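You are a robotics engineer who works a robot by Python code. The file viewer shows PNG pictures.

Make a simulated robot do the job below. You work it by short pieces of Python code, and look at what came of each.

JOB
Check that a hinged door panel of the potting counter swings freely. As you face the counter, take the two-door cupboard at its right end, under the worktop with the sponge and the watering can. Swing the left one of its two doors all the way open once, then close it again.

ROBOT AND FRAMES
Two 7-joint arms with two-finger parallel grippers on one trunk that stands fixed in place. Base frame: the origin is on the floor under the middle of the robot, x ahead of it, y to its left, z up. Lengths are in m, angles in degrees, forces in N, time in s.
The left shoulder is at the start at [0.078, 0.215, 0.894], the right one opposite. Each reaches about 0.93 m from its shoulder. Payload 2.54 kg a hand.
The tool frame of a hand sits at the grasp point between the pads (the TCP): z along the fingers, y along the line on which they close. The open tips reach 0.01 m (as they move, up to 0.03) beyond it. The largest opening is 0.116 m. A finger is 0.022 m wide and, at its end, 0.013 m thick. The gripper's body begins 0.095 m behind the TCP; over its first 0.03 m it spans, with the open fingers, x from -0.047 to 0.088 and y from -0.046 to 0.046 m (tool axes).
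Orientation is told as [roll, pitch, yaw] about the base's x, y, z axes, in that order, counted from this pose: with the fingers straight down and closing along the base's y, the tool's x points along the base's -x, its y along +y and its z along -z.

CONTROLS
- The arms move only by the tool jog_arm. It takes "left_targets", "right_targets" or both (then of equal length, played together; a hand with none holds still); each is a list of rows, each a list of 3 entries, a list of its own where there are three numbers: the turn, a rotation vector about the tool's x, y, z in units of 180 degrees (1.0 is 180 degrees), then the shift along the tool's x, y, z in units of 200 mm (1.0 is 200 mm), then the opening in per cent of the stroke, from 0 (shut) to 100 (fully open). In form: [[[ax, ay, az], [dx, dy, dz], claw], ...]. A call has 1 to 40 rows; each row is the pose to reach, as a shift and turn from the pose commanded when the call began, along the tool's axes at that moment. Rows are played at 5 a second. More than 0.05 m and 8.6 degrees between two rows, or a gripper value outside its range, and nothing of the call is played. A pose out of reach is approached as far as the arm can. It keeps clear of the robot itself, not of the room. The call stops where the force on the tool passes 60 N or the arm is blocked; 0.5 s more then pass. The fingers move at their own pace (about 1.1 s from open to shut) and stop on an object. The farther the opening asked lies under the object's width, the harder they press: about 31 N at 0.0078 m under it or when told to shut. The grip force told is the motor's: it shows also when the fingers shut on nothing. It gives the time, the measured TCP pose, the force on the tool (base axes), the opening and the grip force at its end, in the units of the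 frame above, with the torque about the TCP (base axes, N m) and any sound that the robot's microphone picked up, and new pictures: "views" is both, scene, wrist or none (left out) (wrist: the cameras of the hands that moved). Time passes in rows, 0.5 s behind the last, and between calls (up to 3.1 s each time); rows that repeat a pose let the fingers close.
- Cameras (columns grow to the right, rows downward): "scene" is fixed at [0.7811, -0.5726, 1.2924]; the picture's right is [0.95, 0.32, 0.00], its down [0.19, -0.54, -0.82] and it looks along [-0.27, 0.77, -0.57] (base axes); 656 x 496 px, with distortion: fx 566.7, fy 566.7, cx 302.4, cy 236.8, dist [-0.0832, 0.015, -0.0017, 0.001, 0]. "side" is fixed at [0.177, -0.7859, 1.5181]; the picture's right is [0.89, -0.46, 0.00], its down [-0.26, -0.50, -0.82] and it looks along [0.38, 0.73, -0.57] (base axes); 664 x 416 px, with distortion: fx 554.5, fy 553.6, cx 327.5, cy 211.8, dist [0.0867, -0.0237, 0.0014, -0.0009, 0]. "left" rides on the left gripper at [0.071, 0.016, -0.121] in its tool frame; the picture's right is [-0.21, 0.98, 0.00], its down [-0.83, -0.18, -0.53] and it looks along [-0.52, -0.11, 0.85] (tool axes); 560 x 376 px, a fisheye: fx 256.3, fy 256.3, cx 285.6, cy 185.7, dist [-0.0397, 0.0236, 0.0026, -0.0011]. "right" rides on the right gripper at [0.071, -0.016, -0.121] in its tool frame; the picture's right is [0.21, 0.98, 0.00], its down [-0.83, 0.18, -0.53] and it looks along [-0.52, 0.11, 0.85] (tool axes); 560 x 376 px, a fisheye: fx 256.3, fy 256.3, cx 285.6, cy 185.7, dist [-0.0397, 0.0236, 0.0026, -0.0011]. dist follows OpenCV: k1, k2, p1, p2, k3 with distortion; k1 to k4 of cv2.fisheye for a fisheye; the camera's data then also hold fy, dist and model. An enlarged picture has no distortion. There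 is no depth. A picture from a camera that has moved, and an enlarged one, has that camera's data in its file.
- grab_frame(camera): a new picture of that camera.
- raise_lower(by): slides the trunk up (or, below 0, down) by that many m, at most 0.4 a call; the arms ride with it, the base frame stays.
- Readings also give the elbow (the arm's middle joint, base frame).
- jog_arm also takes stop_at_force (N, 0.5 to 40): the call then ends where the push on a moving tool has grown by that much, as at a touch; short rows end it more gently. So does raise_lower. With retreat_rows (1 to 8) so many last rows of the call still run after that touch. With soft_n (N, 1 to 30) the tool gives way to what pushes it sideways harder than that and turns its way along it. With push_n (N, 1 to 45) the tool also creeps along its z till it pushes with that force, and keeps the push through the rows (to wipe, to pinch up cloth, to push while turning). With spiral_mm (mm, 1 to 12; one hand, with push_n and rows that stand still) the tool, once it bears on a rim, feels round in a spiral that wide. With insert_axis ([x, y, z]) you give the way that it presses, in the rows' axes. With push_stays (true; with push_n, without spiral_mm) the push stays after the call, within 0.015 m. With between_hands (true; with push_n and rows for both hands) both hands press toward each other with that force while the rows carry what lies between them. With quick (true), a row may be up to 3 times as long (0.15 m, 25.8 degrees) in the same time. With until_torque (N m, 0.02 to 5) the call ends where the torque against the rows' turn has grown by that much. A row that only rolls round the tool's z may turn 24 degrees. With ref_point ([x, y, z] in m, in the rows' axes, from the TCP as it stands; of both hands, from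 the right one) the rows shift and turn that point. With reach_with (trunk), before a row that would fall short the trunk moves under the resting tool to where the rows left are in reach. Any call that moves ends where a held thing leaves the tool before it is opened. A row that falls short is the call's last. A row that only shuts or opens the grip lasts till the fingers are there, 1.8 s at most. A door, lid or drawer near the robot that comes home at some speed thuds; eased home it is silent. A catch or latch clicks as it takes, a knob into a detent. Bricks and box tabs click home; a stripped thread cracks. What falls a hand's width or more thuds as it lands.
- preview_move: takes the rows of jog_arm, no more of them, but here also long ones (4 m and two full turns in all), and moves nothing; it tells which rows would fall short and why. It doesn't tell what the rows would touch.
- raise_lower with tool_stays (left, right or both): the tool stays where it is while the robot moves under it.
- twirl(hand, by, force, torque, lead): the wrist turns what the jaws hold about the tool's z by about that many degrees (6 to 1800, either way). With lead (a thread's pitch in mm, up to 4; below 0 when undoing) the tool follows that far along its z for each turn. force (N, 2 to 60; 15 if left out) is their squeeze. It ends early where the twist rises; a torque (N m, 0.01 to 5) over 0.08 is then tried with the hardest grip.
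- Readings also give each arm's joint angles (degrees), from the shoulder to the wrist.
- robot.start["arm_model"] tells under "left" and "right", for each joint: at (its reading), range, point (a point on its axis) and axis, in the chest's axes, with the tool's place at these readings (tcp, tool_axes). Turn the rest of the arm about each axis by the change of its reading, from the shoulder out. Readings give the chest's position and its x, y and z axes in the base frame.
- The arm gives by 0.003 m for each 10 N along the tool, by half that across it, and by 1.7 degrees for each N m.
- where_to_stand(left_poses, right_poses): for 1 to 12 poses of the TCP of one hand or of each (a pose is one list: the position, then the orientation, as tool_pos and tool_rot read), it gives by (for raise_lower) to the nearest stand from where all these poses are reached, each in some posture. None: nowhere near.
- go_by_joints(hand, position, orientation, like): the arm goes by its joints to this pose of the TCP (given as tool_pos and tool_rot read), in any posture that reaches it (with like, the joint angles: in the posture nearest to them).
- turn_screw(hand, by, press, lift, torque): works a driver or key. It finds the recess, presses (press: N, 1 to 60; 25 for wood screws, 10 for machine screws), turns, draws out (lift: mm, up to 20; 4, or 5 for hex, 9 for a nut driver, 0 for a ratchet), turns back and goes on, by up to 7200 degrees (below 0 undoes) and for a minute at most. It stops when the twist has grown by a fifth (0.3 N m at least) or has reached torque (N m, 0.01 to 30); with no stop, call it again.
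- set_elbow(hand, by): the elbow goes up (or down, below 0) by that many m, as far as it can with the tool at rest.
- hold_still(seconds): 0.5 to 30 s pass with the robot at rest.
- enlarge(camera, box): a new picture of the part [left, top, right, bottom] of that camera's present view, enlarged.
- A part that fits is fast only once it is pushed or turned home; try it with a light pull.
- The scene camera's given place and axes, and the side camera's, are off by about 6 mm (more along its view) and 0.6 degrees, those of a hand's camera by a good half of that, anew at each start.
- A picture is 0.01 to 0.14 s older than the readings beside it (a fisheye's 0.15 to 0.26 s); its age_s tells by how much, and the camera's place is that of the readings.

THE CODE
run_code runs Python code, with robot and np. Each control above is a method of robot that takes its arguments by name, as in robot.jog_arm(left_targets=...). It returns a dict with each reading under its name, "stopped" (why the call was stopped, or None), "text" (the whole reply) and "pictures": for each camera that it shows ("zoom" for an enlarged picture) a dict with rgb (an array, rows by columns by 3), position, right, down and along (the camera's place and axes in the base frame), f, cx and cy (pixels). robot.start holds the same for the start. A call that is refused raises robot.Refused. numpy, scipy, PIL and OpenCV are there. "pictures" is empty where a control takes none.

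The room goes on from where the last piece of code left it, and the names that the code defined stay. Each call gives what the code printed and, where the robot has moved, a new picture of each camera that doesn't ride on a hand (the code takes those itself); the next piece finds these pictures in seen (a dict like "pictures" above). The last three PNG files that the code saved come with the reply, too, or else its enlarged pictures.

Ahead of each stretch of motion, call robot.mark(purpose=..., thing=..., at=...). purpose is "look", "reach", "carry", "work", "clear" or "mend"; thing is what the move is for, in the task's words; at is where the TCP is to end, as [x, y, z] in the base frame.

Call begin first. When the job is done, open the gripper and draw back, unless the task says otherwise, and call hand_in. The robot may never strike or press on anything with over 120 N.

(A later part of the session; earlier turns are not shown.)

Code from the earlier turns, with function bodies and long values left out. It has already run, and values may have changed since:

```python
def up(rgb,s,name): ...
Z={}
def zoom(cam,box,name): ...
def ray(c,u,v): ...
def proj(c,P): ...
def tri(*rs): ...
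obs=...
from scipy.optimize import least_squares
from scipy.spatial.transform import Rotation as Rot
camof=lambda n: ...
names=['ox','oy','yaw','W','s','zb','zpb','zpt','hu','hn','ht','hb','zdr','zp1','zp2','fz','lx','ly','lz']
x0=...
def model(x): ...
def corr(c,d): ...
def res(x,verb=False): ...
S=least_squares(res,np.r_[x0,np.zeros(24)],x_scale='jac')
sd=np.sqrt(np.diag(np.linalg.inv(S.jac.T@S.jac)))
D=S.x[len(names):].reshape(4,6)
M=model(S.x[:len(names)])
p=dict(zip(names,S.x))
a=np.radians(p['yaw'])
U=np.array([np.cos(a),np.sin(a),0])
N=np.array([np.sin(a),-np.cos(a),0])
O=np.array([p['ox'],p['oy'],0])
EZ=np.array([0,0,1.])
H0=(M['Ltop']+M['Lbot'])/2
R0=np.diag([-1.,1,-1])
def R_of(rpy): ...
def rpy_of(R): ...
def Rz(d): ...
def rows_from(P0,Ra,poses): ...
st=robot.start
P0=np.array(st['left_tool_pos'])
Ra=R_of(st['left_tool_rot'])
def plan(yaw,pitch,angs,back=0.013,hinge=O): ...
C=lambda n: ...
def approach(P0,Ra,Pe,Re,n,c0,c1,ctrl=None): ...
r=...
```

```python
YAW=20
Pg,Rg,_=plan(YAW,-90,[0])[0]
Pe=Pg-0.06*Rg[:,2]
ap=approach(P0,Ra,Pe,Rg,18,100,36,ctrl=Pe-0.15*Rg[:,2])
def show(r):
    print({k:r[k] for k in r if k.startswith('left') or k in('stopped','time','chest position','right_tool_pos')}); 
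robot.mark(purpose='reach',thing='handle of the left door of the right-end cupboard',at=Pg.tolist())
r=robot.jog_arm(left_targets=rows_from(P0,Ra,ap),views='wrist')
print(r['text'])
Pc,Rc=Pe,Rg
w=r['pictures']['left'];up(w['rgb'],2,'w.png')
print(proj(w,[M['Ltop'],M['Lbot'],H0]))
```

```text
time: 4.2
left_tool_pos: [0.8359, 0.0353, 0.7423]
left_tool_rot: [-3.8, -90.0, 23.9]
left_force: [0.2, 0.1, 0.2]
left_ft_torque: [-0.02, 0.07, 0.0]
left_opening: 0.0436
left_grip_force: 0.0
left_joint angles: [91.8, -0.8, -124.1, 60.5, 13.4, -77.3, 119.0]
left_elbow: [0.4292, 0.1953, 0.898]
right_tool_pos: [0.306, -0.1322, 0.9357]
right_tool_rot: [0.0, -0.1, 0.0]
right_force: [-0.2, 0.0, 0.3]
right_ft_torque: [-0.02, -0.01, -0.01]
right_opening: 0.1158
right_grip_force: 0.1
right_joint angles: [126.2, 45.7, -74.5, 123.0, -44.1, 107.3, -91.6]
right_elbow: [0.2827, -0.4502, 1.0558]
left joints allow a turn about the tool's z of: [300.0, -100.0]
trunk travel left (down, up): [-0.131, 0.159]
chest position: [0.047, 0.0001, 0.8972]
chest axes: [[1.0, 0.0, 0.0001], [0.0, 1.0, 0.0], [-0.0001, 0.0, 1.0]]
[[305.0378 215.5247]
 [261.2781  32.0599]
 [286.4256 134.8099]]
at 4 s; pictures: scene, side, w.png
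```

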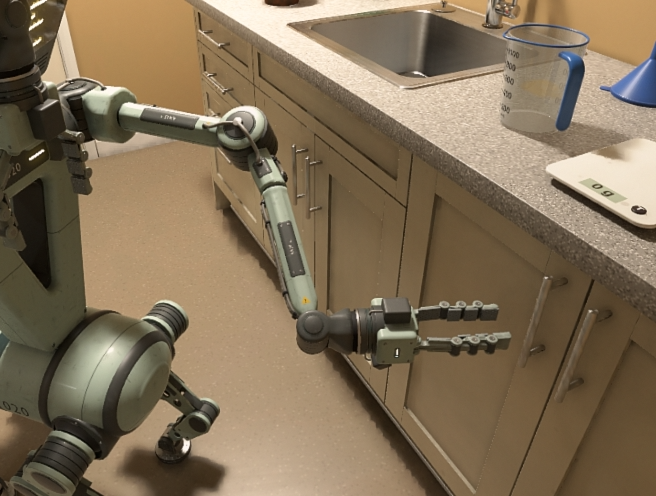

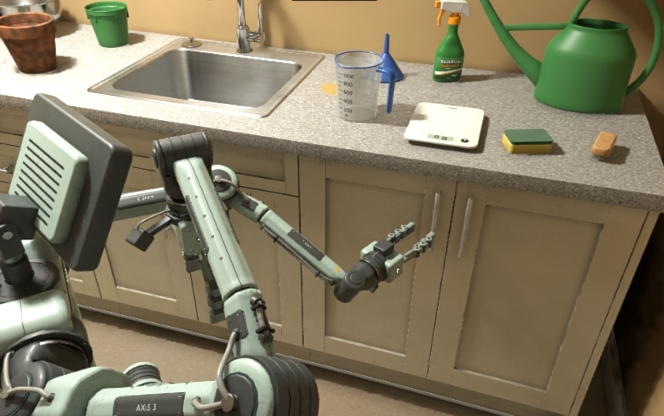

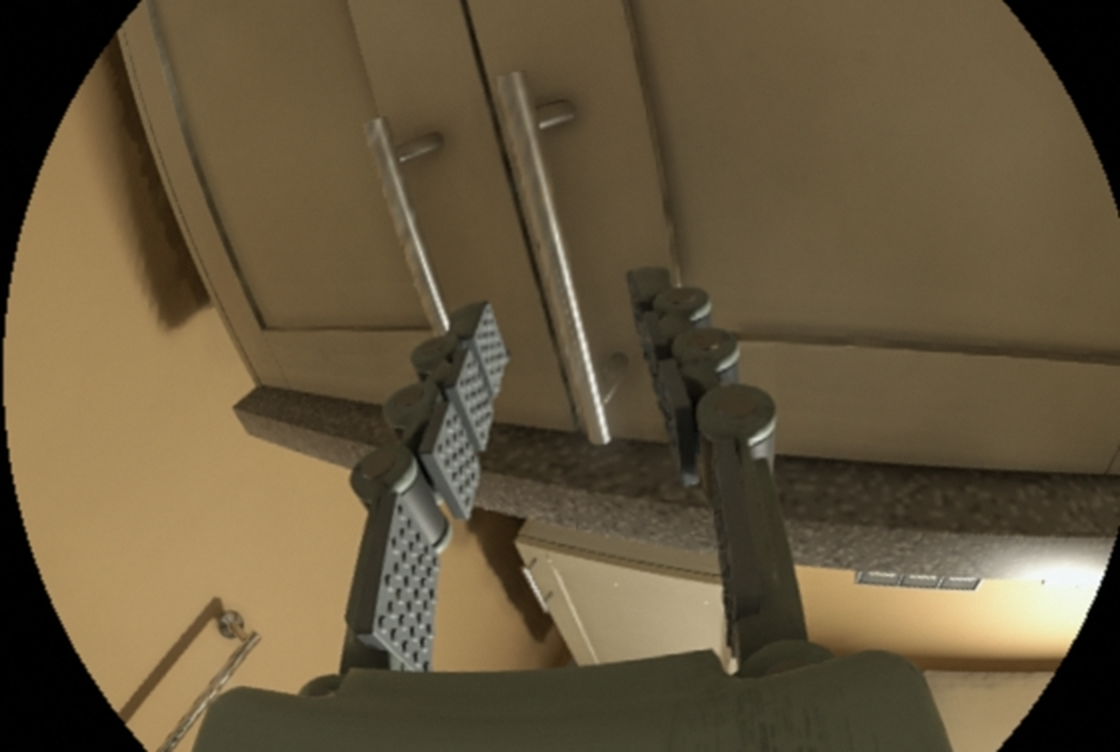

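```python
zoom('left',[190,20,390,240],'zl_pre');
zoom('scene',[450,265,590,375],'zs_pre');
zoom('side',[380,185,480,265],'zd_pre');
rpre=r
```

```text
zl_pre {'position': array([0.7165, 0.0085, 0.6717]), 'right': array([-0.3334,  0.9179,  0.2154]), 'down': array([-0.4379, -0.3531,  0.8268]), 'along': array([0.8349, 0.1813, 0.5197]), 'f': 528.3, 'cx': 266.5, 'cy': 438.2, 'age_s': 0.24, 'rgb': (560, 560, 3)}
zs_pre {'position': array([ 0.7811, -0.5726,  1.2924]), 'right': array([0.9458, 0.3249, 0.    ]), 'down': array([ 0.1865, -0.5431, -0.8187]), 'along': array([-0.266 ,  0.7743, -0.5742]), 'f': 2497.9, 'cx': -649.3, 'cy': -125.3, 'age_s': 0.037, 'rgb': (502, 656, 3)}
zd_pre {'position': array([ 0.177 , -0.7859,  1.5181]), 'right': array([ 0.8893, -0.4574,  0.    ]), 'down': array([-0.2594, -0.5044, -0.8236]), 'along': array([ 0.3767,  0.7324, -0.5672]), 'f': 2876.4, 'cx': -197.2, 'cy': 138.9, 'age_s': 0.033, 'rgb': (415, 664, 3)}
at 4 s; pictures: zl_pre.png, zs_pre.png, zd_pre.png
```

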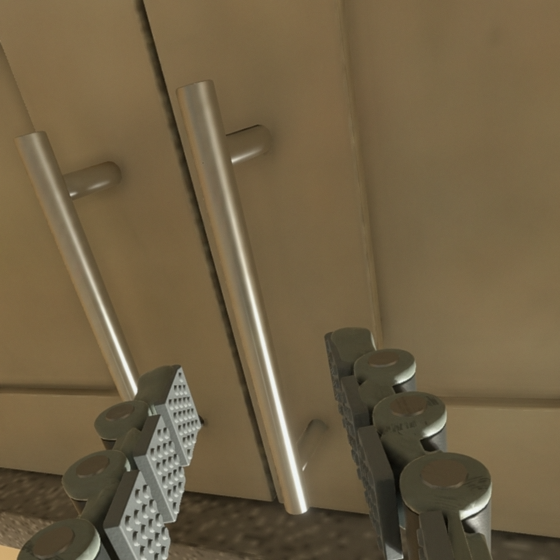

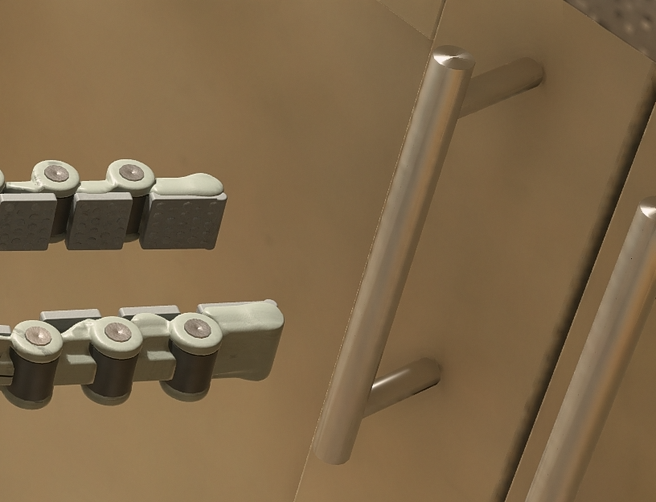

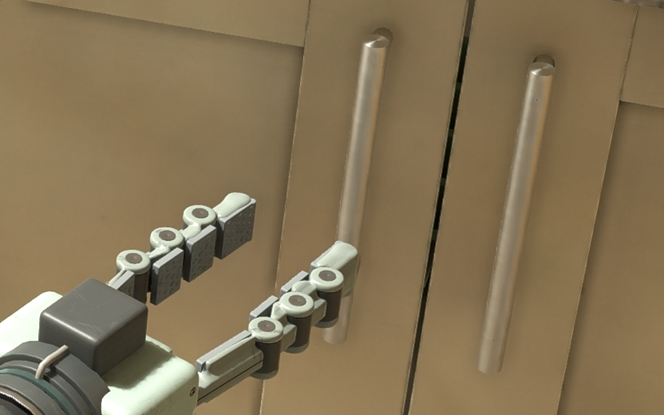

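```python
obs['Ltop']+=[('zl_pre',297,509),('zs_pre',454,57),('zd_pre',375,41)]
obs['Lbot']+=[('zl_pre',195,85)]
obs['Rbot']+=[('zl_pre',30,135)]
obs['postLb']+=[('zl_pre',263,139)]
obs['fLt']=[('zs_pre',226,198),('zd_pre',256,202)]
obs['fLb']=[('zs_pre',215,249),('zd_pre',251,238),('zl_pre',325,333)]
obs['fRb']=[('zl_pre',181,365)]; obs['fRt']=[('zl_pre',201,424)]
obs['fLt0']=[('zs_pre',150,197),('zd_pre',224,223)]
def corr(c,d):
    B=np.stack([c['right'],c['down'],c['along']],1)
    R=Rot.from_rotvec(B@d[3:]).as_matrix(); c=dict(c)
    c['position']=c['position']+B@d[:3]
    for k in('right','down','along'): c[k]=R@c[k]
    return c
Pm=np.array(rpre['left_tool_pos']);Rm=R_of(rpre['left_tool_rot'])
names2=names+['t','hw','ho','t0']
def model2(x):
    M=model(x[:len(names)]);t,hw,ho,t0=x[len(names):len(names2)]
    for n,q in dict(fLt=[-hw,ho,t],fLb=[hw,ho,t],fRb=[hw,-ho,t],fRt=[-hw,-ho,t],fLt0=[-hw,ho,t0]).items(): M[n]=Pm+Rm@np.array(q)
    return M
def res2(x,verb=False):
    M=model2(x); D=x[len(names2):].reshape(4,6); r=[]
    for n,o in obs.items():
        for a,u,v in o:
            e=proj(corr(Z[a],D[camof(a)]),M[n])[0]-[u,v]
            if verb and (abs(e).max()>2): print(n,a,e)
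            r+=list(e/(4 if n.startswith('ftip') else 1.5))
    for i in range(4):
        k=1 if i<2 else .6
        r+=list(D[i,:3]/(0.005*k))+list(D[i,3:]/(np.radians(0.45)*k))
    return np.array(r)
S2=least_squares(res2,np.r_[S.x[:len(names)],0.025,0.011,0.022,0,np.zeros(24)],x_scale='jac')
sd=np.sqrt(np.diag(np.linalg.inv(S2.jac.T@S2.jac)))
print([(n,round(v,4),round(s,4)) for n,v,s in zip(names2,S2.x.tolist(),sd.tolist())])
D=S2.x[len(names2):].reshape(4,6);print(D[:,:3],np.degrees(D[:,3:]));res2(S2.x,True);M=model2(S2.x)
p=dict(zip(names2,S2.x)); a=np.radians(p['yaw'])
U=np.array([np.cos(a),np.sin(a),0]); N=np.array([np.sin(a),-np.cos(a),0]); O=np.array([p['ox'],p['oy'],0])
H0=(M['Ltop']+M['Lbot'])/2
print('handle',H0,'in tool',Rm.T@(H0-Pm), 'cmd-meas',Pc-Pm)
```

```text
[('ox', 0.6783, 0.0008), ('oy', 0.3373, 0.001), ('yaw', -45.0701, 0.1212), ('W', 0.3927, 0.0009), ('s', 0.0716, 0.0003), ('zb', 0.1526, 0.0023), ('zpb', 0.2207, 0.0021), ('zpt', 0.7968, 0.0005), ('hu', 0.0352, 0.0002), ('hn', 0.038, 0.0006), ('ht', 0.8301, 0.0005), ('hb', 0.661, 0.0005), ('zdr', 0.7267, 0.0008), ('zp1', 0.6809, 0.0006), ('zp2', 0.8091, 0.0009), ('fz', 0.931, 0.0016), ('lx', 0.4299, 0.0011), ('ly', 0.1624, 0.0022), ('lz', 1.0654, 0.0013), ('t', 0.0279, 0.0008), ('hw', 0.0111, 0.0002), ('ho', 0.0228, 0.0003), ('t0', 0.0034, 0.0009)]
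[[ 0.0021 -0.0009 -0.0062]
 [-0.      0.0013 -0.0022]
 [ 0.0022 -0.0006 -0.001 ]
 [-0.0021  0.0013 -0.0025]] [[-0.1249 -0.0664  0.9777]
 [ 0.1891  0.2289 -0.1132]
 [-0.0095 -0.1552  0.1717]
 [-0.1304 -0.2576  0.2679]]
Ltop zs_h [ 0.0631 -2.0983]
Ltop zl_pre [ 1.5243 -2.5425]
dBL zr_b [ 2.1493 -1.1388]
drawerBR zl_t [-2.8165  2.2946]
postLb zs_h [ 2.2568 -0.4293]
ftip zd_lh [ 2.2907 -0.4339]
fLt zd_pre [-0.2292 -2.4782]
fLb zl_pre [2.2127 0.8375]
fLt0 zs_pre [-0.0919  3.4142]
handle [0.9038 0.0573 0.7455] in tool [-0.0032 -0.0026  0.0714] cmd-meas [-0.0014 -0.0001  0.001 ]
at 4 s; pictures: none, as the robot has not moved
```

```python
Pg=H0-0.013*Rg[:,2]; Pg[2]=0.7445; Pg+=np.array([-0.0007,0,0])
ease=lambda t:3*t*t-2*t**3
ps=[(Pc+(Pg-Pc)*ease(i/6),Rg,36) for i in range(1,7)]+[(Pg,Rg,0)]
robot.mark(purpose='reach',thing='handle of the left door of the right-end cupboard',at=Pg.tolist())
r=robot.jog_arm(left_targets=rows_from(Pc,Rc,ps),views='wrist')
print(r['text']);Pc,Rc=Pg,Rg;rgrip=r
up(r['pictures']['left']['rgb'],2,'w.png')
zoom('scene',[470,255,610,385],'zs_g');
```

```text
time: 6.9
left_tool_pos: [0.8912, 0.0531, 0.7441]
left_tool_rot: [8.2, -89.8, 11.9]
left_force: [-0.4, 0.4, 0.1]
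left_ft_torque: [-0.03, 0.01, -0.02]
left_opening: 0.0114
left_grip_force: 31.2
left_joint angles: [87.2, -4.0, -120.7, 42.3, 10.8, -65.0, 114.5]
left_elbow: [0.425, 0.1752, 0.8651]
right_tool_pos: [0.3061, -0.1321, 0.9358]
right_tool_rot: [0.0, -0.1, 0.0]
right_force: [-0.5, -0.5, 0.2]
right_ft_torque: [0.01, 0.01, 0.02]
right_opening: 0.1158
right_grip_force: 0.0
right_joint angles: [126.6, 45.5, -74.3, 122.4, -43.7, 107.7, -91.7]
right_elbow: [0.2837, -0.4538, 1.0517]
left joints allow a turn about the tool's z of: [290.0, -70.0]
trunk travel left (down, up): [-0.131, 0.159]
chest position: [0.048, -0.0007, 0.8926]
chest axes: [[1.0, 0.0, 0.0], [0.0, 1.0, -0.0001], [0.0, 0.0001, 1.0]]
zs_g {'position': array([ 0.7811, -0.5726,  1.2924]), 'right': array([0.9458, 0.3249, 0.    ]), 'down': array([ 0.1865, -0.5431, -0.8187]), 'along': array([-0.266 ,  0.7743, -0.5742]), 'f': 2110.5, 'cx': -576.1, 'cy': -68.7, 'age_s': 0.042, 'rgb': (502, 656, 3)}
at 7 s; pictures: scene, side, w.png, zs_g.png
```

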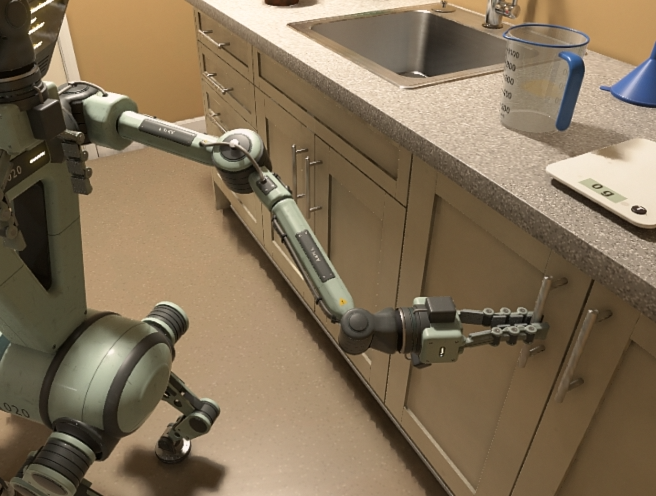

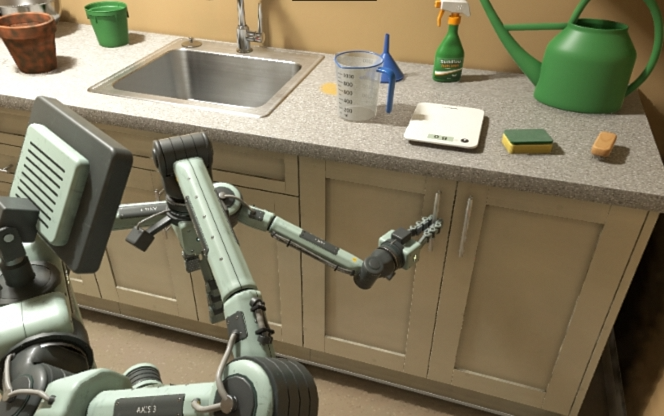

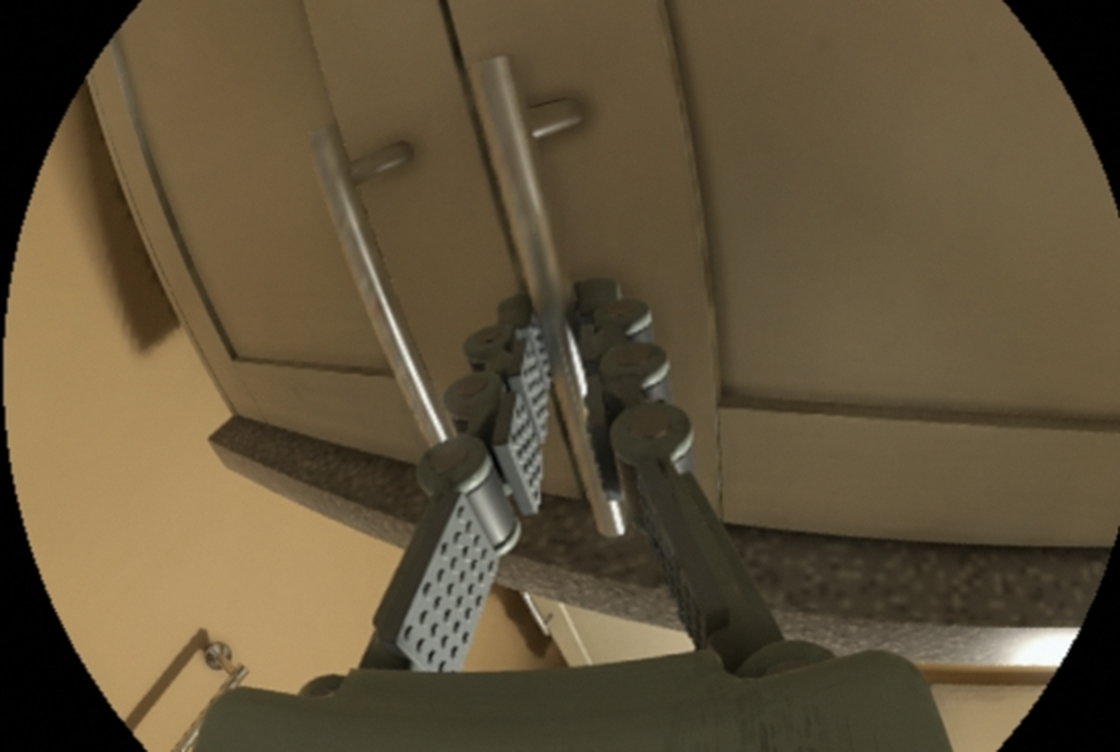

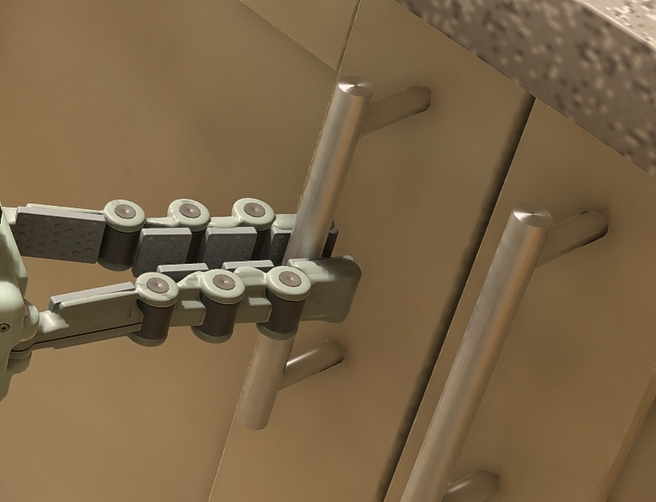

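```python
HG=O+0.002*U-0.005*N
def arc_from(P,R,hinge,angs,c=0): return [(hinge+Rz(-t)@(P-hinge),Rz(-t)@R,c) for t in angs]
angs=np.cumsum([0.5,1,1.5,2,2.5,3,3,3,3,3,3,3,3,3,2.5,2,1])
ps=arc_from(Pc,Rc,HG,angs)
robot.mark(purpose='work',thing='left door of the right-end cupboard: swing it open',at=ps[-1][0].tolist())
r=robot.jog_arm(left_targets=rows_from(Pc,Rc,ps),soft_n=4,views='wrist')
print(r['text']);print(angs[-1],ps[-1][0])
def state(r):
    P=np.array(r['left_tool_pos']);R=R_of(r['left_tool_rot']);B=P+0.0132*R[:,2]
    d=(B-HG)[:2];d0=(H0-HG)[:2]
    ang=-np.degrees(np.arctan2(d0[0]*d[1]-d0[1]*d[0],d0@d)); er=np.r_[d/np.linalg.norm(d),0]; et=np.cross(er,EZ)
    F=np.array(r['left_force'])
    print('bar',B,'angle %.2f radius %.4f (was %.4f) toolyaw %.2f'%(ang,np.linalg.norm(d),np.linalg.norm(d0),np.degrees(np.arctan2(R[1,2],R[0,2]))),'F radial %.1f opening-dir %.1f z %.1f'%(F@er,F@et,F[2]),'x axis',R[:,0])
    return P,R,B,ang
log=[state(rgrip),state(r)]
up(r['pictures']['left']['rgb'],2,'w.png')
```

```text
time: 10.7
left_tool_pos: [0.6564, -0.0185, 0.7438]
left_tool_rot: [-46.2, -89.9, 26.2]
left_force: [0.3, -4.9, 0.5]
left_ft_torque: [0.06, 0.03, -0.27]
left_opening: 0.0114
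left_grip_force: 30.9
left_joint angles: [95.7, 26.4, -122.5, 112.5, -19.3, -69.7, 121.8]
left_elbow: [0.3947, 0.3567, 0.9143]
right_tool_pos: [0.3062, -0.1323, 0.9357]
right_tool_rot: [0.1, -0.1, 0.0]
right_force: [-0.3, 0.6, 0.1]
right_ft_torque: [0.01, 0.0, -0.03]
right_opening: 0.1158
right_grip_force: 0.0
right_joint angles: [126.6, 45.5, -74.3, 122.4, -43.7, 107.7, -91.7]
right_elbow: [0.2837, -0.4538, 1.0517]
left joints allow a turn about the tool's z of: [320.0, -160.0]
trunk travel left (down, up): [-0.131, 0.159]
chest position: [0.0481, -0.0009, 0.8926]
chest axes: [[1.0, 0.0, -0.0001], [0.0, 1.0, 0.0003], [0.0001, -0.0003, 1.0]]
40.0 [ 0.6582 -0.0136  0.7445]
bar [0.9036 0.0576 0.7441] angle 0.00 radius 0.3577 (was 0.3581) toolyaw 20.10 F radial -0.6 opening-dir 0.1 z 0.1 x axis [-0.0034 -0.0007 -1.    ]
bar [ 0.6688 -0.023   0.7438] angle 40.31 radius 0.3627 (was 0.3581) toolyaw -20.00 F radial 4.9 opening-dir -0.5 z 0.5 x axis [-0.0016 -0.0008 -1.    ]
at 11 s; pictures: scene, side, w.png
```

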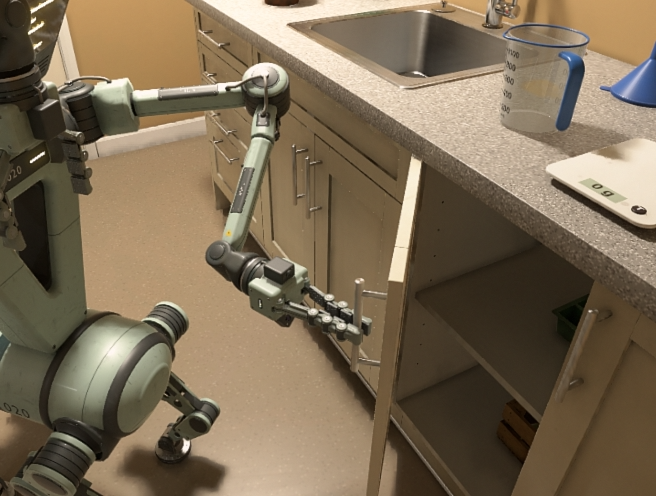

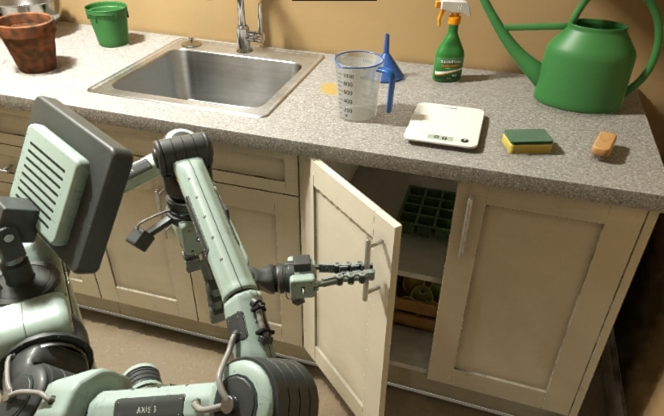

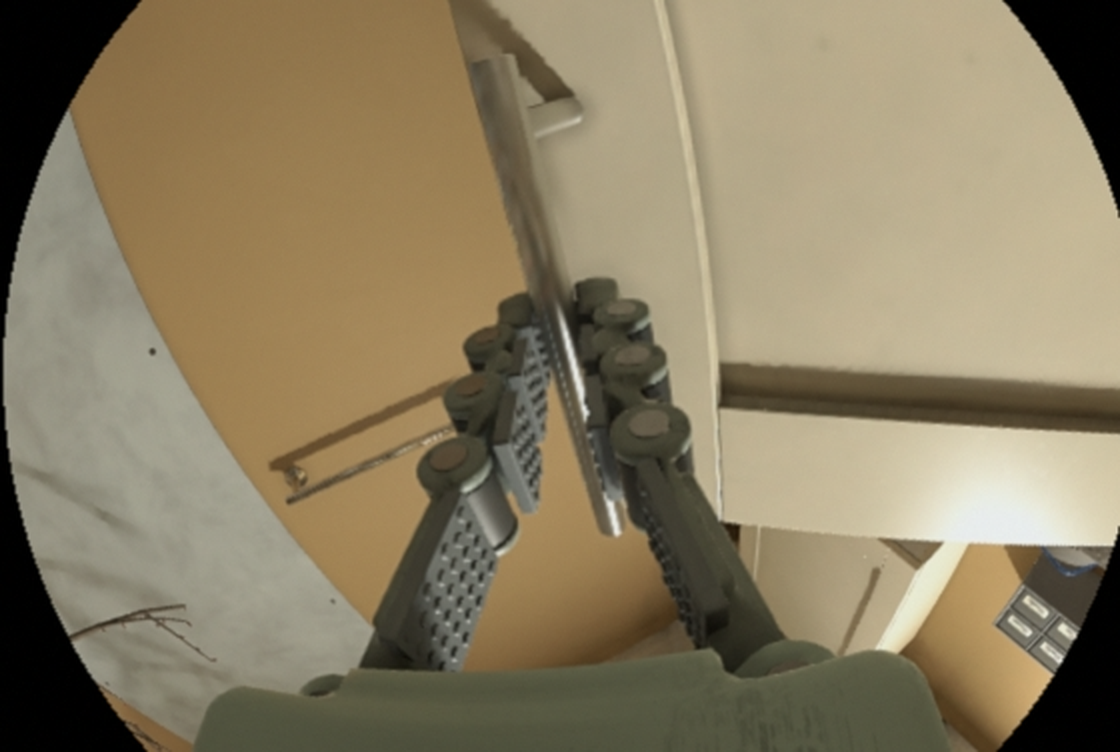

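```python
(Pa,Ra_,Ba,_),(Pb,Rb,Bb,_)=log
Q=Rz(-40.1)[:2,:2]; h=np.linalg.solve(np.eye(2)-Q,Bb[:2]-Q@Ba[:2]); print('hinge',h,(np.r_[h,0]-O)@U,(np.r_[h,0]-O)@N)
HG=np.r_[h,0]; H0=Ba.copy()
P,R,B,ang=state(r)
Pc=P-np.array(r['left_force'])*0.00015; Pc[2]=0.7445; Rc=Rz(-40)@Rg
def door_pose(t,c=0): return (HG+Rz(-t)@(Pg-HG),Rz(-t)@Rg,c)
angs=40+np.cumsum([1,2,2.5,3,3,3,3,3,3,3,3,3,3,3,2,1.5,1])
ps=[door_pose(t) for t in angs]
pv=robot.preview_move(left_targets=rows_from(Pc,Rc,ps+[door_pose(t) for t in range(86,121,3)]));print(pv['text'])
if 'every row is in reach' in pv['text'] and np.linalg.norm(HG-O)<0.012:
    robot.mark(purpose='work',thing='left door of the right-end cupboard: swing it open',at=ps[-1][0].tolist())
    r=robot.jog_arm(left_targets=rows_from(Pc,Rc,ps),soft_n=4,views='wrist')
    print(r['text']);print(angs[-1],ps[-1][0]);log.append(state(r))
    up(r['pictures']['left']['rgb'],2,'w.png')
```

```text
hinge [0.6757 0.339 ] -0.002997931691262853 0.0006562520874737965
bar [ 0.6688 -0.023   0.7438] angle 40.10 radius 0.3621 (was 0.3621) toolyaw -20.00 F radial 4.9 opening-dir -0.4 z 0.5 x axis [-0.0016 -0.0008 -1.    ]
every row is in reach
time: 14.4
left_tool_pos: [0.4273, 0.0866, 0.7427]
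left_tool_rot: [168.7, -89.9, 130.5]
left_force: [6.1, 5.9, 2.6]
left_ft_torque: [-0.01, 0.06, 0.14]
left_opening: 0.0114
left_grip_force: 31.2
left_joint angles: [103.5, 78.3, -139.0, 137.2, -109.3, -25.8, 173.8]
left_elbow: [0.1636, 0.5547, 0.899]
left hand out of reach, approached as far as the arm can: row 16 (row 16: joint 3, 7 at its end (1 is at the shoulder); short by 0.003 m and 1.0 degrees)
right_tool_pos: [0.3063, -0.1319, 0.9356]
right_tool_rot: [0.0, -0.1, 0.0]
right_force: [0.3, -0.5, -0.2]
right_ft_torque: [0.03, -0.04, 0.0]
right_opening: 0.1158
right_grip_force: 0.0
right_joint angles: [126.5, 45.5, -74.3, 122.4, -43.7, 107.7, -91.7]
right_elbow: [0.2837, -0.4538, 1.0517]
left joints allow a turn about the tool's z of: [360.0, 0.0]
trunk travel left (down, up): [-0.131, 0.159]
chest position: [0.0482, -0.0005, 0.8926]
chest axes: [[1.0, 0.0001, -0.0003], [-0.0001, 1.0, -0.0003], [0.0003, 0.0003, 1.0]]
83.0 [0.418  0.0905 0.7445]
bar [0.4337 0.0751 0.7427] angle 81.52 radius 0.3580 (was 0.3621) toolyaw -60.80 F radial -8.5 opening-dir -0.5 z 2.6 x axis [ 0.0011 -0.0013 -1.    ]
at 14 s; pictures: scene, side, w.png
```

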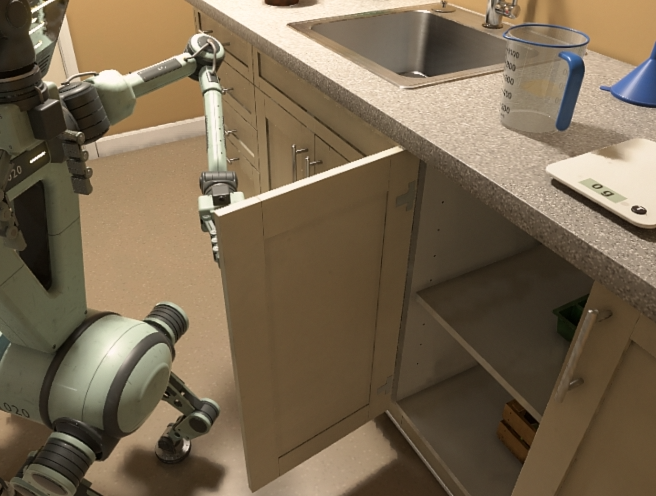

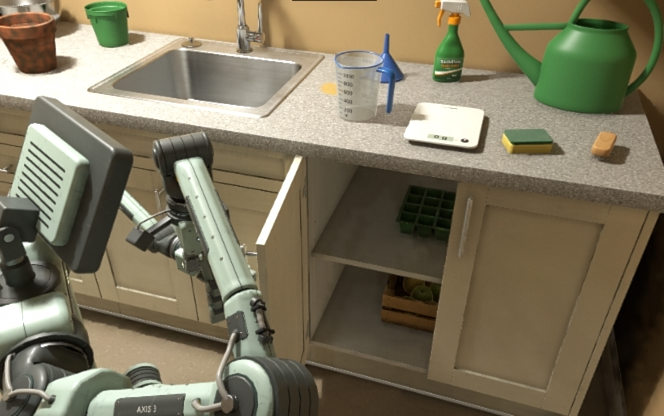

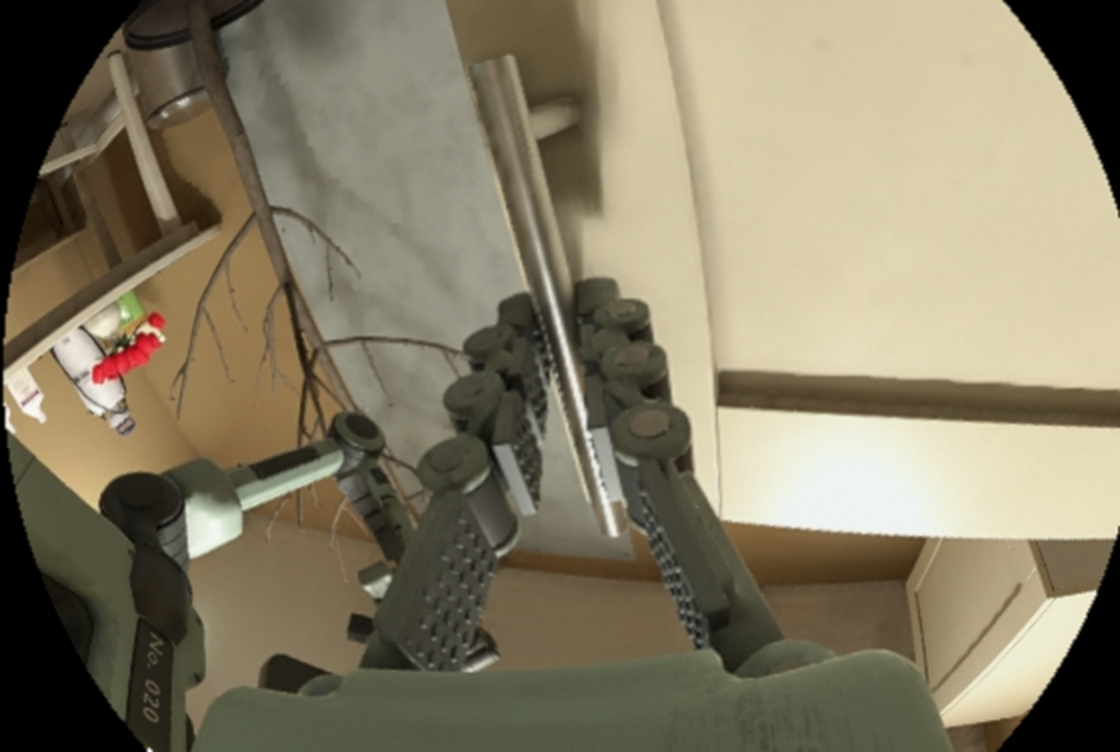

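```python
AM=robot.start['arm_model']['left']
def fk(q,chest):
    T=np.eye(4);pts=[]
    for i in range(7):
        ax=np.array(AM['axis'][i]);ax/=np.linalg.norm(ax);pt=np.array(AM['point'][i])
        pts.append(T[:3,:3]@pt+T[:3,3]+chest)
        Rj=Rot.from_rotvec(ax*np.radians(q[i]-AM['at'][i])).as_matrix();J=np.eye(4);J[:3,:3]=Rj;J[:3,3]=pt-Rj@pt;T=T@J
    return T[:3,:3]@AM['tcp']+T[:3,3]+chest,T[:3,:3]@np.array(AM['tool_axes']).T,pts
ch=np.array(r['chest position']);q=np.array(r['left_joint angles'])
print(fk(q,ch)[0],fk(q,ch)[2][3])
# hinge from three bar positions
Bs=np.array([l[2][:2] for l in log]);A=2*(Bs[1:]-Bs[0]);b=(Bs[1:]**2).sum(1)-(Bs[0]**2).sum();h=np.linalg.solve(A,b)
print('circle',h,(np.r_[h,0]-O)@U,(np.r_[h,0]-O)@N,np.linalg.norm(Bs-h,axis=1))
HG=np.r_[h,0];state(r)
def ik(P,R,ez,q0):
    f=lambda q:(lambda o:np.r_[o[0]-P,0.3*Rot.from_matrix(o[1]@R.T).as_rotvec(),o[2][3][2]-ez])(fk(q,ch))
    s=least_squares(f,q0);return s.x,s.cost
np.set_printoptions(precision=1)
for ez in(0.80,0.85,0.9,0.95,1.0,1.05):
    qq=q.copy()
    for t in(82,86,90,95,100,105,110,115):
        P_,R_,_=door_pose(t);qq,c=ik(P_,R_,ez,qq);print(ez,t,qq,'%.0e'%c)
np.set_printoptions(precision=4)
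P,R,B,ang=state(r)
print(robot.preview_move(left_targets=rows_from(P,R,[door_pose(t) for t in np.arange(83,116,1.)]))['text'])
```

```text
[0.4281 0.0857 0.7432] [0.1632 0.5546 0.8975]
circle [0.6785 0.3309] 0.004696506663144869 0.0044044870751532616 [0.354 0.354 0.354]
bar [0.4337 0.0751 0.7427] angle 83.22 radius 0.3540 (was 0.3540) toolyaw -60.80 F radial -8.5 opening-dir -0.3 z 2.6 x axis [ 0.0011 -0.0013 -1.    ]
0.8 82 [  10.6   75.9  -38.   136.1 -165.2  -11.   225.4] 1e-13
0.8 86 [  -8.6   76.   -17.5  135.  -185.9  -19.4  246. ] 6e-18
0.8 90 [ -23.3   74.8   -1.3  133.4 -193.1  -28.7  253.6] 1e-14
0.8 95 [ -34.5   72.9   12.1  130.5 -196.7  -40.2  257.7] 5e-15
0.8 100 [ -40.1   71.4   20.   126.8 -198.   -51.4  259.8] 8e-16
0.8 105 [ -42.1   70.6   24.3  122.5 -198.3  -62.   260.8] 4e-17
0.8 110 [ -41.7   70.6   26.   117.5 -198.3  -72.1  261.4] 3e-18
0.8 115 [ -39.    71.2   25.2  112.  -198.1  -81.8  261.7] 5e-19
0.85 82 [  54.1   80.9  -85.1  136.1 -127.5  -16.8  190.4] 2e-13
0.85 86 [  24.9   84.1  -55.   135.  -155.3  -21.1  217.5] 1e-16
0.85 90 [ -17.3   84.3  -11.6  133.4 -171.   -28.3  232.9] 2e-16
0.85 95 [ -46.2   82.1   18.9  130.5 -180.8  -38.8  242.6] 3e-17
0.85 100 [ -56.3   79.9   30.8  126.8 -185.7  -49.4  247.6] 4e-13
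0.85 105 [ -59.8   78.7   36.   122.5 -188.2  -59.8  250.3] 2e-15
0.85 110 [ -59.9   78.5   37.7  117.5 -189.7  -69.8  251.7] 4e-17
0.85 115 [ -57.5   79.2   36.7  112.  -190.6  -79.5  252.4] 8e-18
0.9 82 [ 103.7   76.8 -138.2  136.1 -110.9  -25.8  176.7] 3e-14
0.9 86 [ 111.6   81.7 -145.7  135.  -132.9  -27.1  197.2] 2e-13
0.9 90 [ 131.5   85.4 -165.   133.4 -150.4  -31.7  213.7] 1e-17
0.9 95 [ 196.8   86.9 -229.1  130.5 -164.4  -40.   227. ] 1e-13
0.9 100 [ 233.    85.2 -264.   126.8 -172.6  -49.6  234.6] 2e-22
0.9 105 [ 242.6   83.8 -272.4  122.5 -177.4  -59.3  238.9] 1e-12
0.9 110 [ 244.8   83.5 -273.5  117.5 -180.4  -69.   241.4] 4e-15
0.9 115 [ 242.6   84.1 -270.5  112.  -182.4  -78.4  242.7] 5e-16
0.95 82 [ 121.6   67.5 -160.1  136.1 -101.7  -36.4  170.7] 4e-13
0.95 86 [ 129.7   71.8 -168.2  135.  -118.4  -36.1  185.1] 2e-15
0.95 90 [ 140.4   75.  -178.6  133.4 -133.9  -38.4  198.9] 9e-15
0.95 95 [ 156.1   77.5 -193.8  130.5 -149.   -44.3  212.4] 2e-13
0.95 100 [ 170.4   78.4 -207.4  126.8 -159.3  -52.1  221.4] 3e-16
0.95 105 [ 179.4   78.6 -215.7  122.5 -166.   -60.9  227. ] 2e-16
0.95 110 [ 182.4   78.6 -218.2  117.5 -170.5  -69.8  230.4] 1e-16
0.95 115 [ 179.8   78.7 -215.3  112.  -173.6  -78.7  232.1] 2e-17
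1.0 82 [ 128.    55.7 -171.1  136.1  -95.1  -48.8  168. ] 3e-14
1.0 86 [ 133.4   59.7 -177.1  135.  -108.1  -47.5  177.8] 2e-17
1.0 90 [ 139.7   63.  -183.6  133.4 -121.   -48.2  188. ] 3e-17
1.0 95 [ 147.8   65.9 -191.7  130.5 -135.1  -51.8  199.5] 6e-16
1.0 100 [ 154.8   67.6 -198.6  126.8 -146.1  -57.7  208.4] 2e-16
1.0 105 [ 159.3   68.4 -203.1  122.5 -154.1  -64.9  214.4] 1e-17
1.0 110 [ 160.8   68.6 -204.8  117.5 -159.7  -72.9  218.2] 3e-18
1.0 115 [ 159.3   68.3 -203.9  112.  -163.7  -81.1  220.2] 8e-19
1.05 82 [ 129.9   39.7 -179.7  136.1  -88.6  -65.2  167.4] 7e-19
1.05 86 [ 133.2   43.9 -184.1  135.   -99.2  -63.3  173.1] 2e-18
1.05 90 [ 136.8   47.4 -188.6  133.4 -109.8  -62.7  179.6] 6e-19
1.05 95 [ 141.3   50.9 -193.8  130.5 -122.1  -64.2  187.9] 4e-18
1.05 100 [ 145.    53.1 -198.3  126.8 -132.6  -67.9  195. ] 1e-17
1.05 105 [ 147.3   54.2 -201.4  122.5 -140.8  -73.4  200.3] 9e-18
1.05 110 [ 147.6   54.3 -203.1  117.5 -147.   -80.1  203.5] 1e-17
1.05 115 [ 145.9   53.4 -203.6  112.  -151.3  -87.5  204.7] 3e-17
bar [0.4337 0.0751 0.7427] angle 83.22 radius 0.3540 (was 0.3540) toolyaw -60.80 F radial -8.5 opening-dir -0.3 z 2.6 x axis [ 0.0011 -0.0013 -1.    ]
left hand would fall short: row 2, 3, 4, 5, 6, 7, 8, 9, 10, 11, 12, 13, 14, 15, 16, 17, 18, 19, 20, 21, 22, 23, 24, 25, 26, 27, 28, 29, 30, 31, 32, 33 (row 2: joint 3, 7 at its end (1 is at the shoulder); short by 0.007 m and 3.0 degrees; another posture of the arm reaches the last pose; with reach_with the robot looks for a place from which the rows are in reach)
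at 14 s; pictures: scene, side
```

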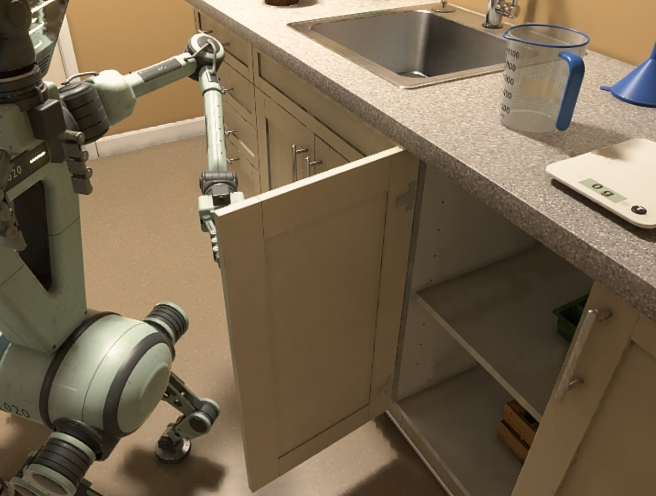

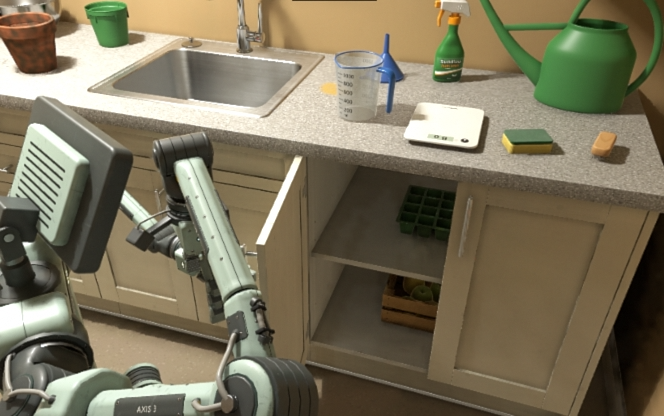

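```python
Pn,Rn,Bn,_=state(r)
def pose2(dt,yaw,c=0,B=None):
    B=Bn if B is None else B
    Bq=HG+Rz(-dt)@(B-HG); Rq=R_of([0,-90,yaw]); Pq=Bq-0.0132*Rq[:,2]; Pq[2]=0.7435
    return (Pq,Rq,c)
lo=np.array(AM['range'])[:,0];hi=np.array(AM['range'])[:,1]
np.set_printoptions(precision=1)
for yaw in(-65,-60,-55,-50):
    qq=q.copy()
    for dt in(4,8,13,18,23,28,33):
        P_,R_,_=pose2(dt,yaw)
        f=lambda x:(lambda o:np.r_[1000*(o[0]-P_),300*Rot.from_matrix(o[1]@R_.T).as_rotvec(),0.1*np.exp((x-hi)/6),0.1*np.exp((lo-x)/6)])(fk(x,ch))
        qq=least_squares(f,qq).x; e=fk(qq,ch)[2][3]
        print(yaw,dt,qq,'margin %.1f'%min((hi-qq).min(),(qq-lo).min()),'elbow z %.2f'%e[2])
np.set_printoptions(precision=4)
for k in(-0.2,0,0.2,0.4):
    print(k,robot.preview_move(left_targets=rows_from(Pn,Rn,[pose2(t,-60.8+k*t) for t in np.arange(1,36,1.)]))['text'])
```

```text
bar [0.4337 0.0751 0.7427] angle 83.22 radius 0.3540 (was 0.3540) toolyaw -60.80 F radial -8.5 opening-dir -0.3 z 2.6 x axis [ 0.0011 -0.0013 -1.    ]
-65 4 [ 126.7   79.2 -163.5  136.  -125.7  -30.5  190. ] margin -18.0 elbow z 0.92
-65 8 [ 132.5   85.3 -170.   136.3 -135.9  -29.6  196.6] margin -24.6 elbow z 0.90
-65 13 [ -43.8  142.3  -21.6  137.2 -105.   -78.2  171. ] margin 1.0 elbow z 1.08
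-65 18 [ -43.2  143.3  -28.7  136.4 -109.4  -83.5  171.1] margin 0.9 elbow z 1.08
-65 23 [ -43.4  144.1  -35.   134.7 -113.5  -88.9  171.1] margin 0.9 elbow z 1.08
-65 28 [ -44.4  144.7  -40.3  132.  -116.9  -94.4  171.1] margin 0.9 elbow z 1.08
-65 33 [ -46.2  145.1  -44.7  128.5 -119.4 -100.1  171.1] margin 0.9 elbow z 1.08
-60 4 [ 114.5   84.8 -151.   139.4 -118.9  -24.6  180.7] margin -8.7 elbow z 0.89
-60 8 [-44.2 135.1 -13.1 140.3 -97.1 -67.7 166. ] margin 3.7 elbow z 1.05
-60 13 [ -42.2  137.6  -21.9  140.5 -101.9  -74.2  166.9] margin 3.5 elbow z 1.07
-60 18 [ -41.4  139.5  -29.7  139.6 -106.7  -80.3  167.7] margin 4.3 elbow z 1.08
-60 23 [ -41.5  141.   -36.4  137.8 -111.   -86.3  168.3] margin 3.7 elbow z 1.08
-60 28 [ -42.6  142.2  -41.9  135.1 -114.5  -92.3  168.9] margin 3.1 elbow z 1.08
-60 33 [ -44.6  143.   -46.4  131.6 -117.1  -98.4  169.2] margin 2.8 elbow z 1.08
-55 4 [  90.7   86.9 -128.7  142.6 -103.5  -23.   163.2] margin 1.4 elbow z 0.88
-55 8 [-43.  126.8 -11.9 143.5 -93.6 -61.  159.8] margin 0.5 elbow z 1.03
-55 13 [-40.4 131.7 -22.2 143.6 -98.6 -69.6 162. ] margin 0.4 elbow z 1.05
-55 18 [ -39.3  135.   -30.8  142.8 -103.8  -76.8  163.7] margin 1.2 elbow z 1.07
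-55 23 [ -39.4  137.5  -37.9  140.9 -108.4  -83.5  165.1] margin 3.1 elbow z 1.08
-55 28 [ -40.5  139.3  -43.6  138.1 -112.1  -90.   166.3] margin 5.7 elbow z 1.08
-55 33 [ -42.7  140.8  -48.1  134.6 -114.8  -96.5  167.2] margin 4.8 elbow z 1.08
-50 4 [ 21.7  86.5 -61.  145.5 -87.  -22.6 143.7] margin -1.5 elbow z 0.86
-50 8 [-40.1 111.8 -10.6 146.5 -90.5 -48.4 151.7] margin -2.5 elbow z 0.98
-50 13 [-38.3 124.7 -22.8 146.7 -95.  -64.5 156. ] margin -2.7 elbow z 1.03
-50 18 [ -36.8  129.7  -32.2  145.8 -100.7  -72.9  159. ] margin -1.8 elbow z 1.06
-50 23 [ -36.9  133.4  -39.6  143.9 -105.7  -80.4  161.4] margin 0.1 elbow z 1.07
-50 28 [ -38.2  136.1  -45.5  141.2 -109.7  -87.6  163.3] margin 2.8 elbow z 1.07
-50 33 [ -40.5  138.2  -49.9  137.6 -112.5  -94.5  164.8] margin 6.4 elbow z 1.07
-0.2 left hand would fall short: row 1, 2, 3, 4, 5, 6, 7, 8, 9, 10, 11, 12, 13, 14, 15, 16, 17, 18, 19, 20, 21, 22, 23, 24, 25, 26, 27, 28, 29, 30, 31, 32, 33, 34, 35 (row 1: joint 3, 7 at its end (1 is at the shoulder); short by 0.007 m and 1.0 degrees; another posture of the arm reaches the last pose; with reach_with the robot looks for a place from which the rows are in reach)
0 left hand would fall short: row 1, 2, 3, 4, 5, 6, 7, 8, 9, 10, 11, 12, 13, 14, 15, 16, 17, 18, 19, 20, 21, 22, 23, 24, 25, 26, 27, 28, 29, 30, 31, 32, 33, 34, 35 (row 1: joint 3, 7 at its end (1 is at the shoulder); short by 0.007 m and 0.0 degrees; another posture of the arm reaches the last pose; with reach_with the robot looks for a place from which the rows are in reach)
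0.2 left hand would fall short: row 1, 2, 3, 4, 5, 6, 7, 8, 9, 10, 11, 12, 13, 14, 15, 16, 17, 18, 19, 20, 21, 22, 23, 24, 25, 26, 27, 28, 29, 30, 31, 32, 33, 34, 35 (row 1: joint 3, 7 at its end (1 is at the shoulder); short by 0.007 m and 0.0 degrees; another posture of the arm reaches the last pose; with reach_with the robot looks for a place from which the rows are in reach)
0.4 left hand would fall short: row 2, 3, 4, 5, 6, 7, 8, 9, 10, 11, 12, 13, 14, 15, 16, 17, 18, 19, 20, 21, 22, 23, 24, 25, 26, 27, 28, 29, 30, 31, 32, 33, 34, 35 (row 2: joint 3, 7 at its end (1 is at the shoulder); short by 0.008 m and 0.0 degrees; another posture of the arm reaches the last pose; with reach_with the robot looks for a place from which the rows are in reach)
at 14 s; pictures: scene, side
```

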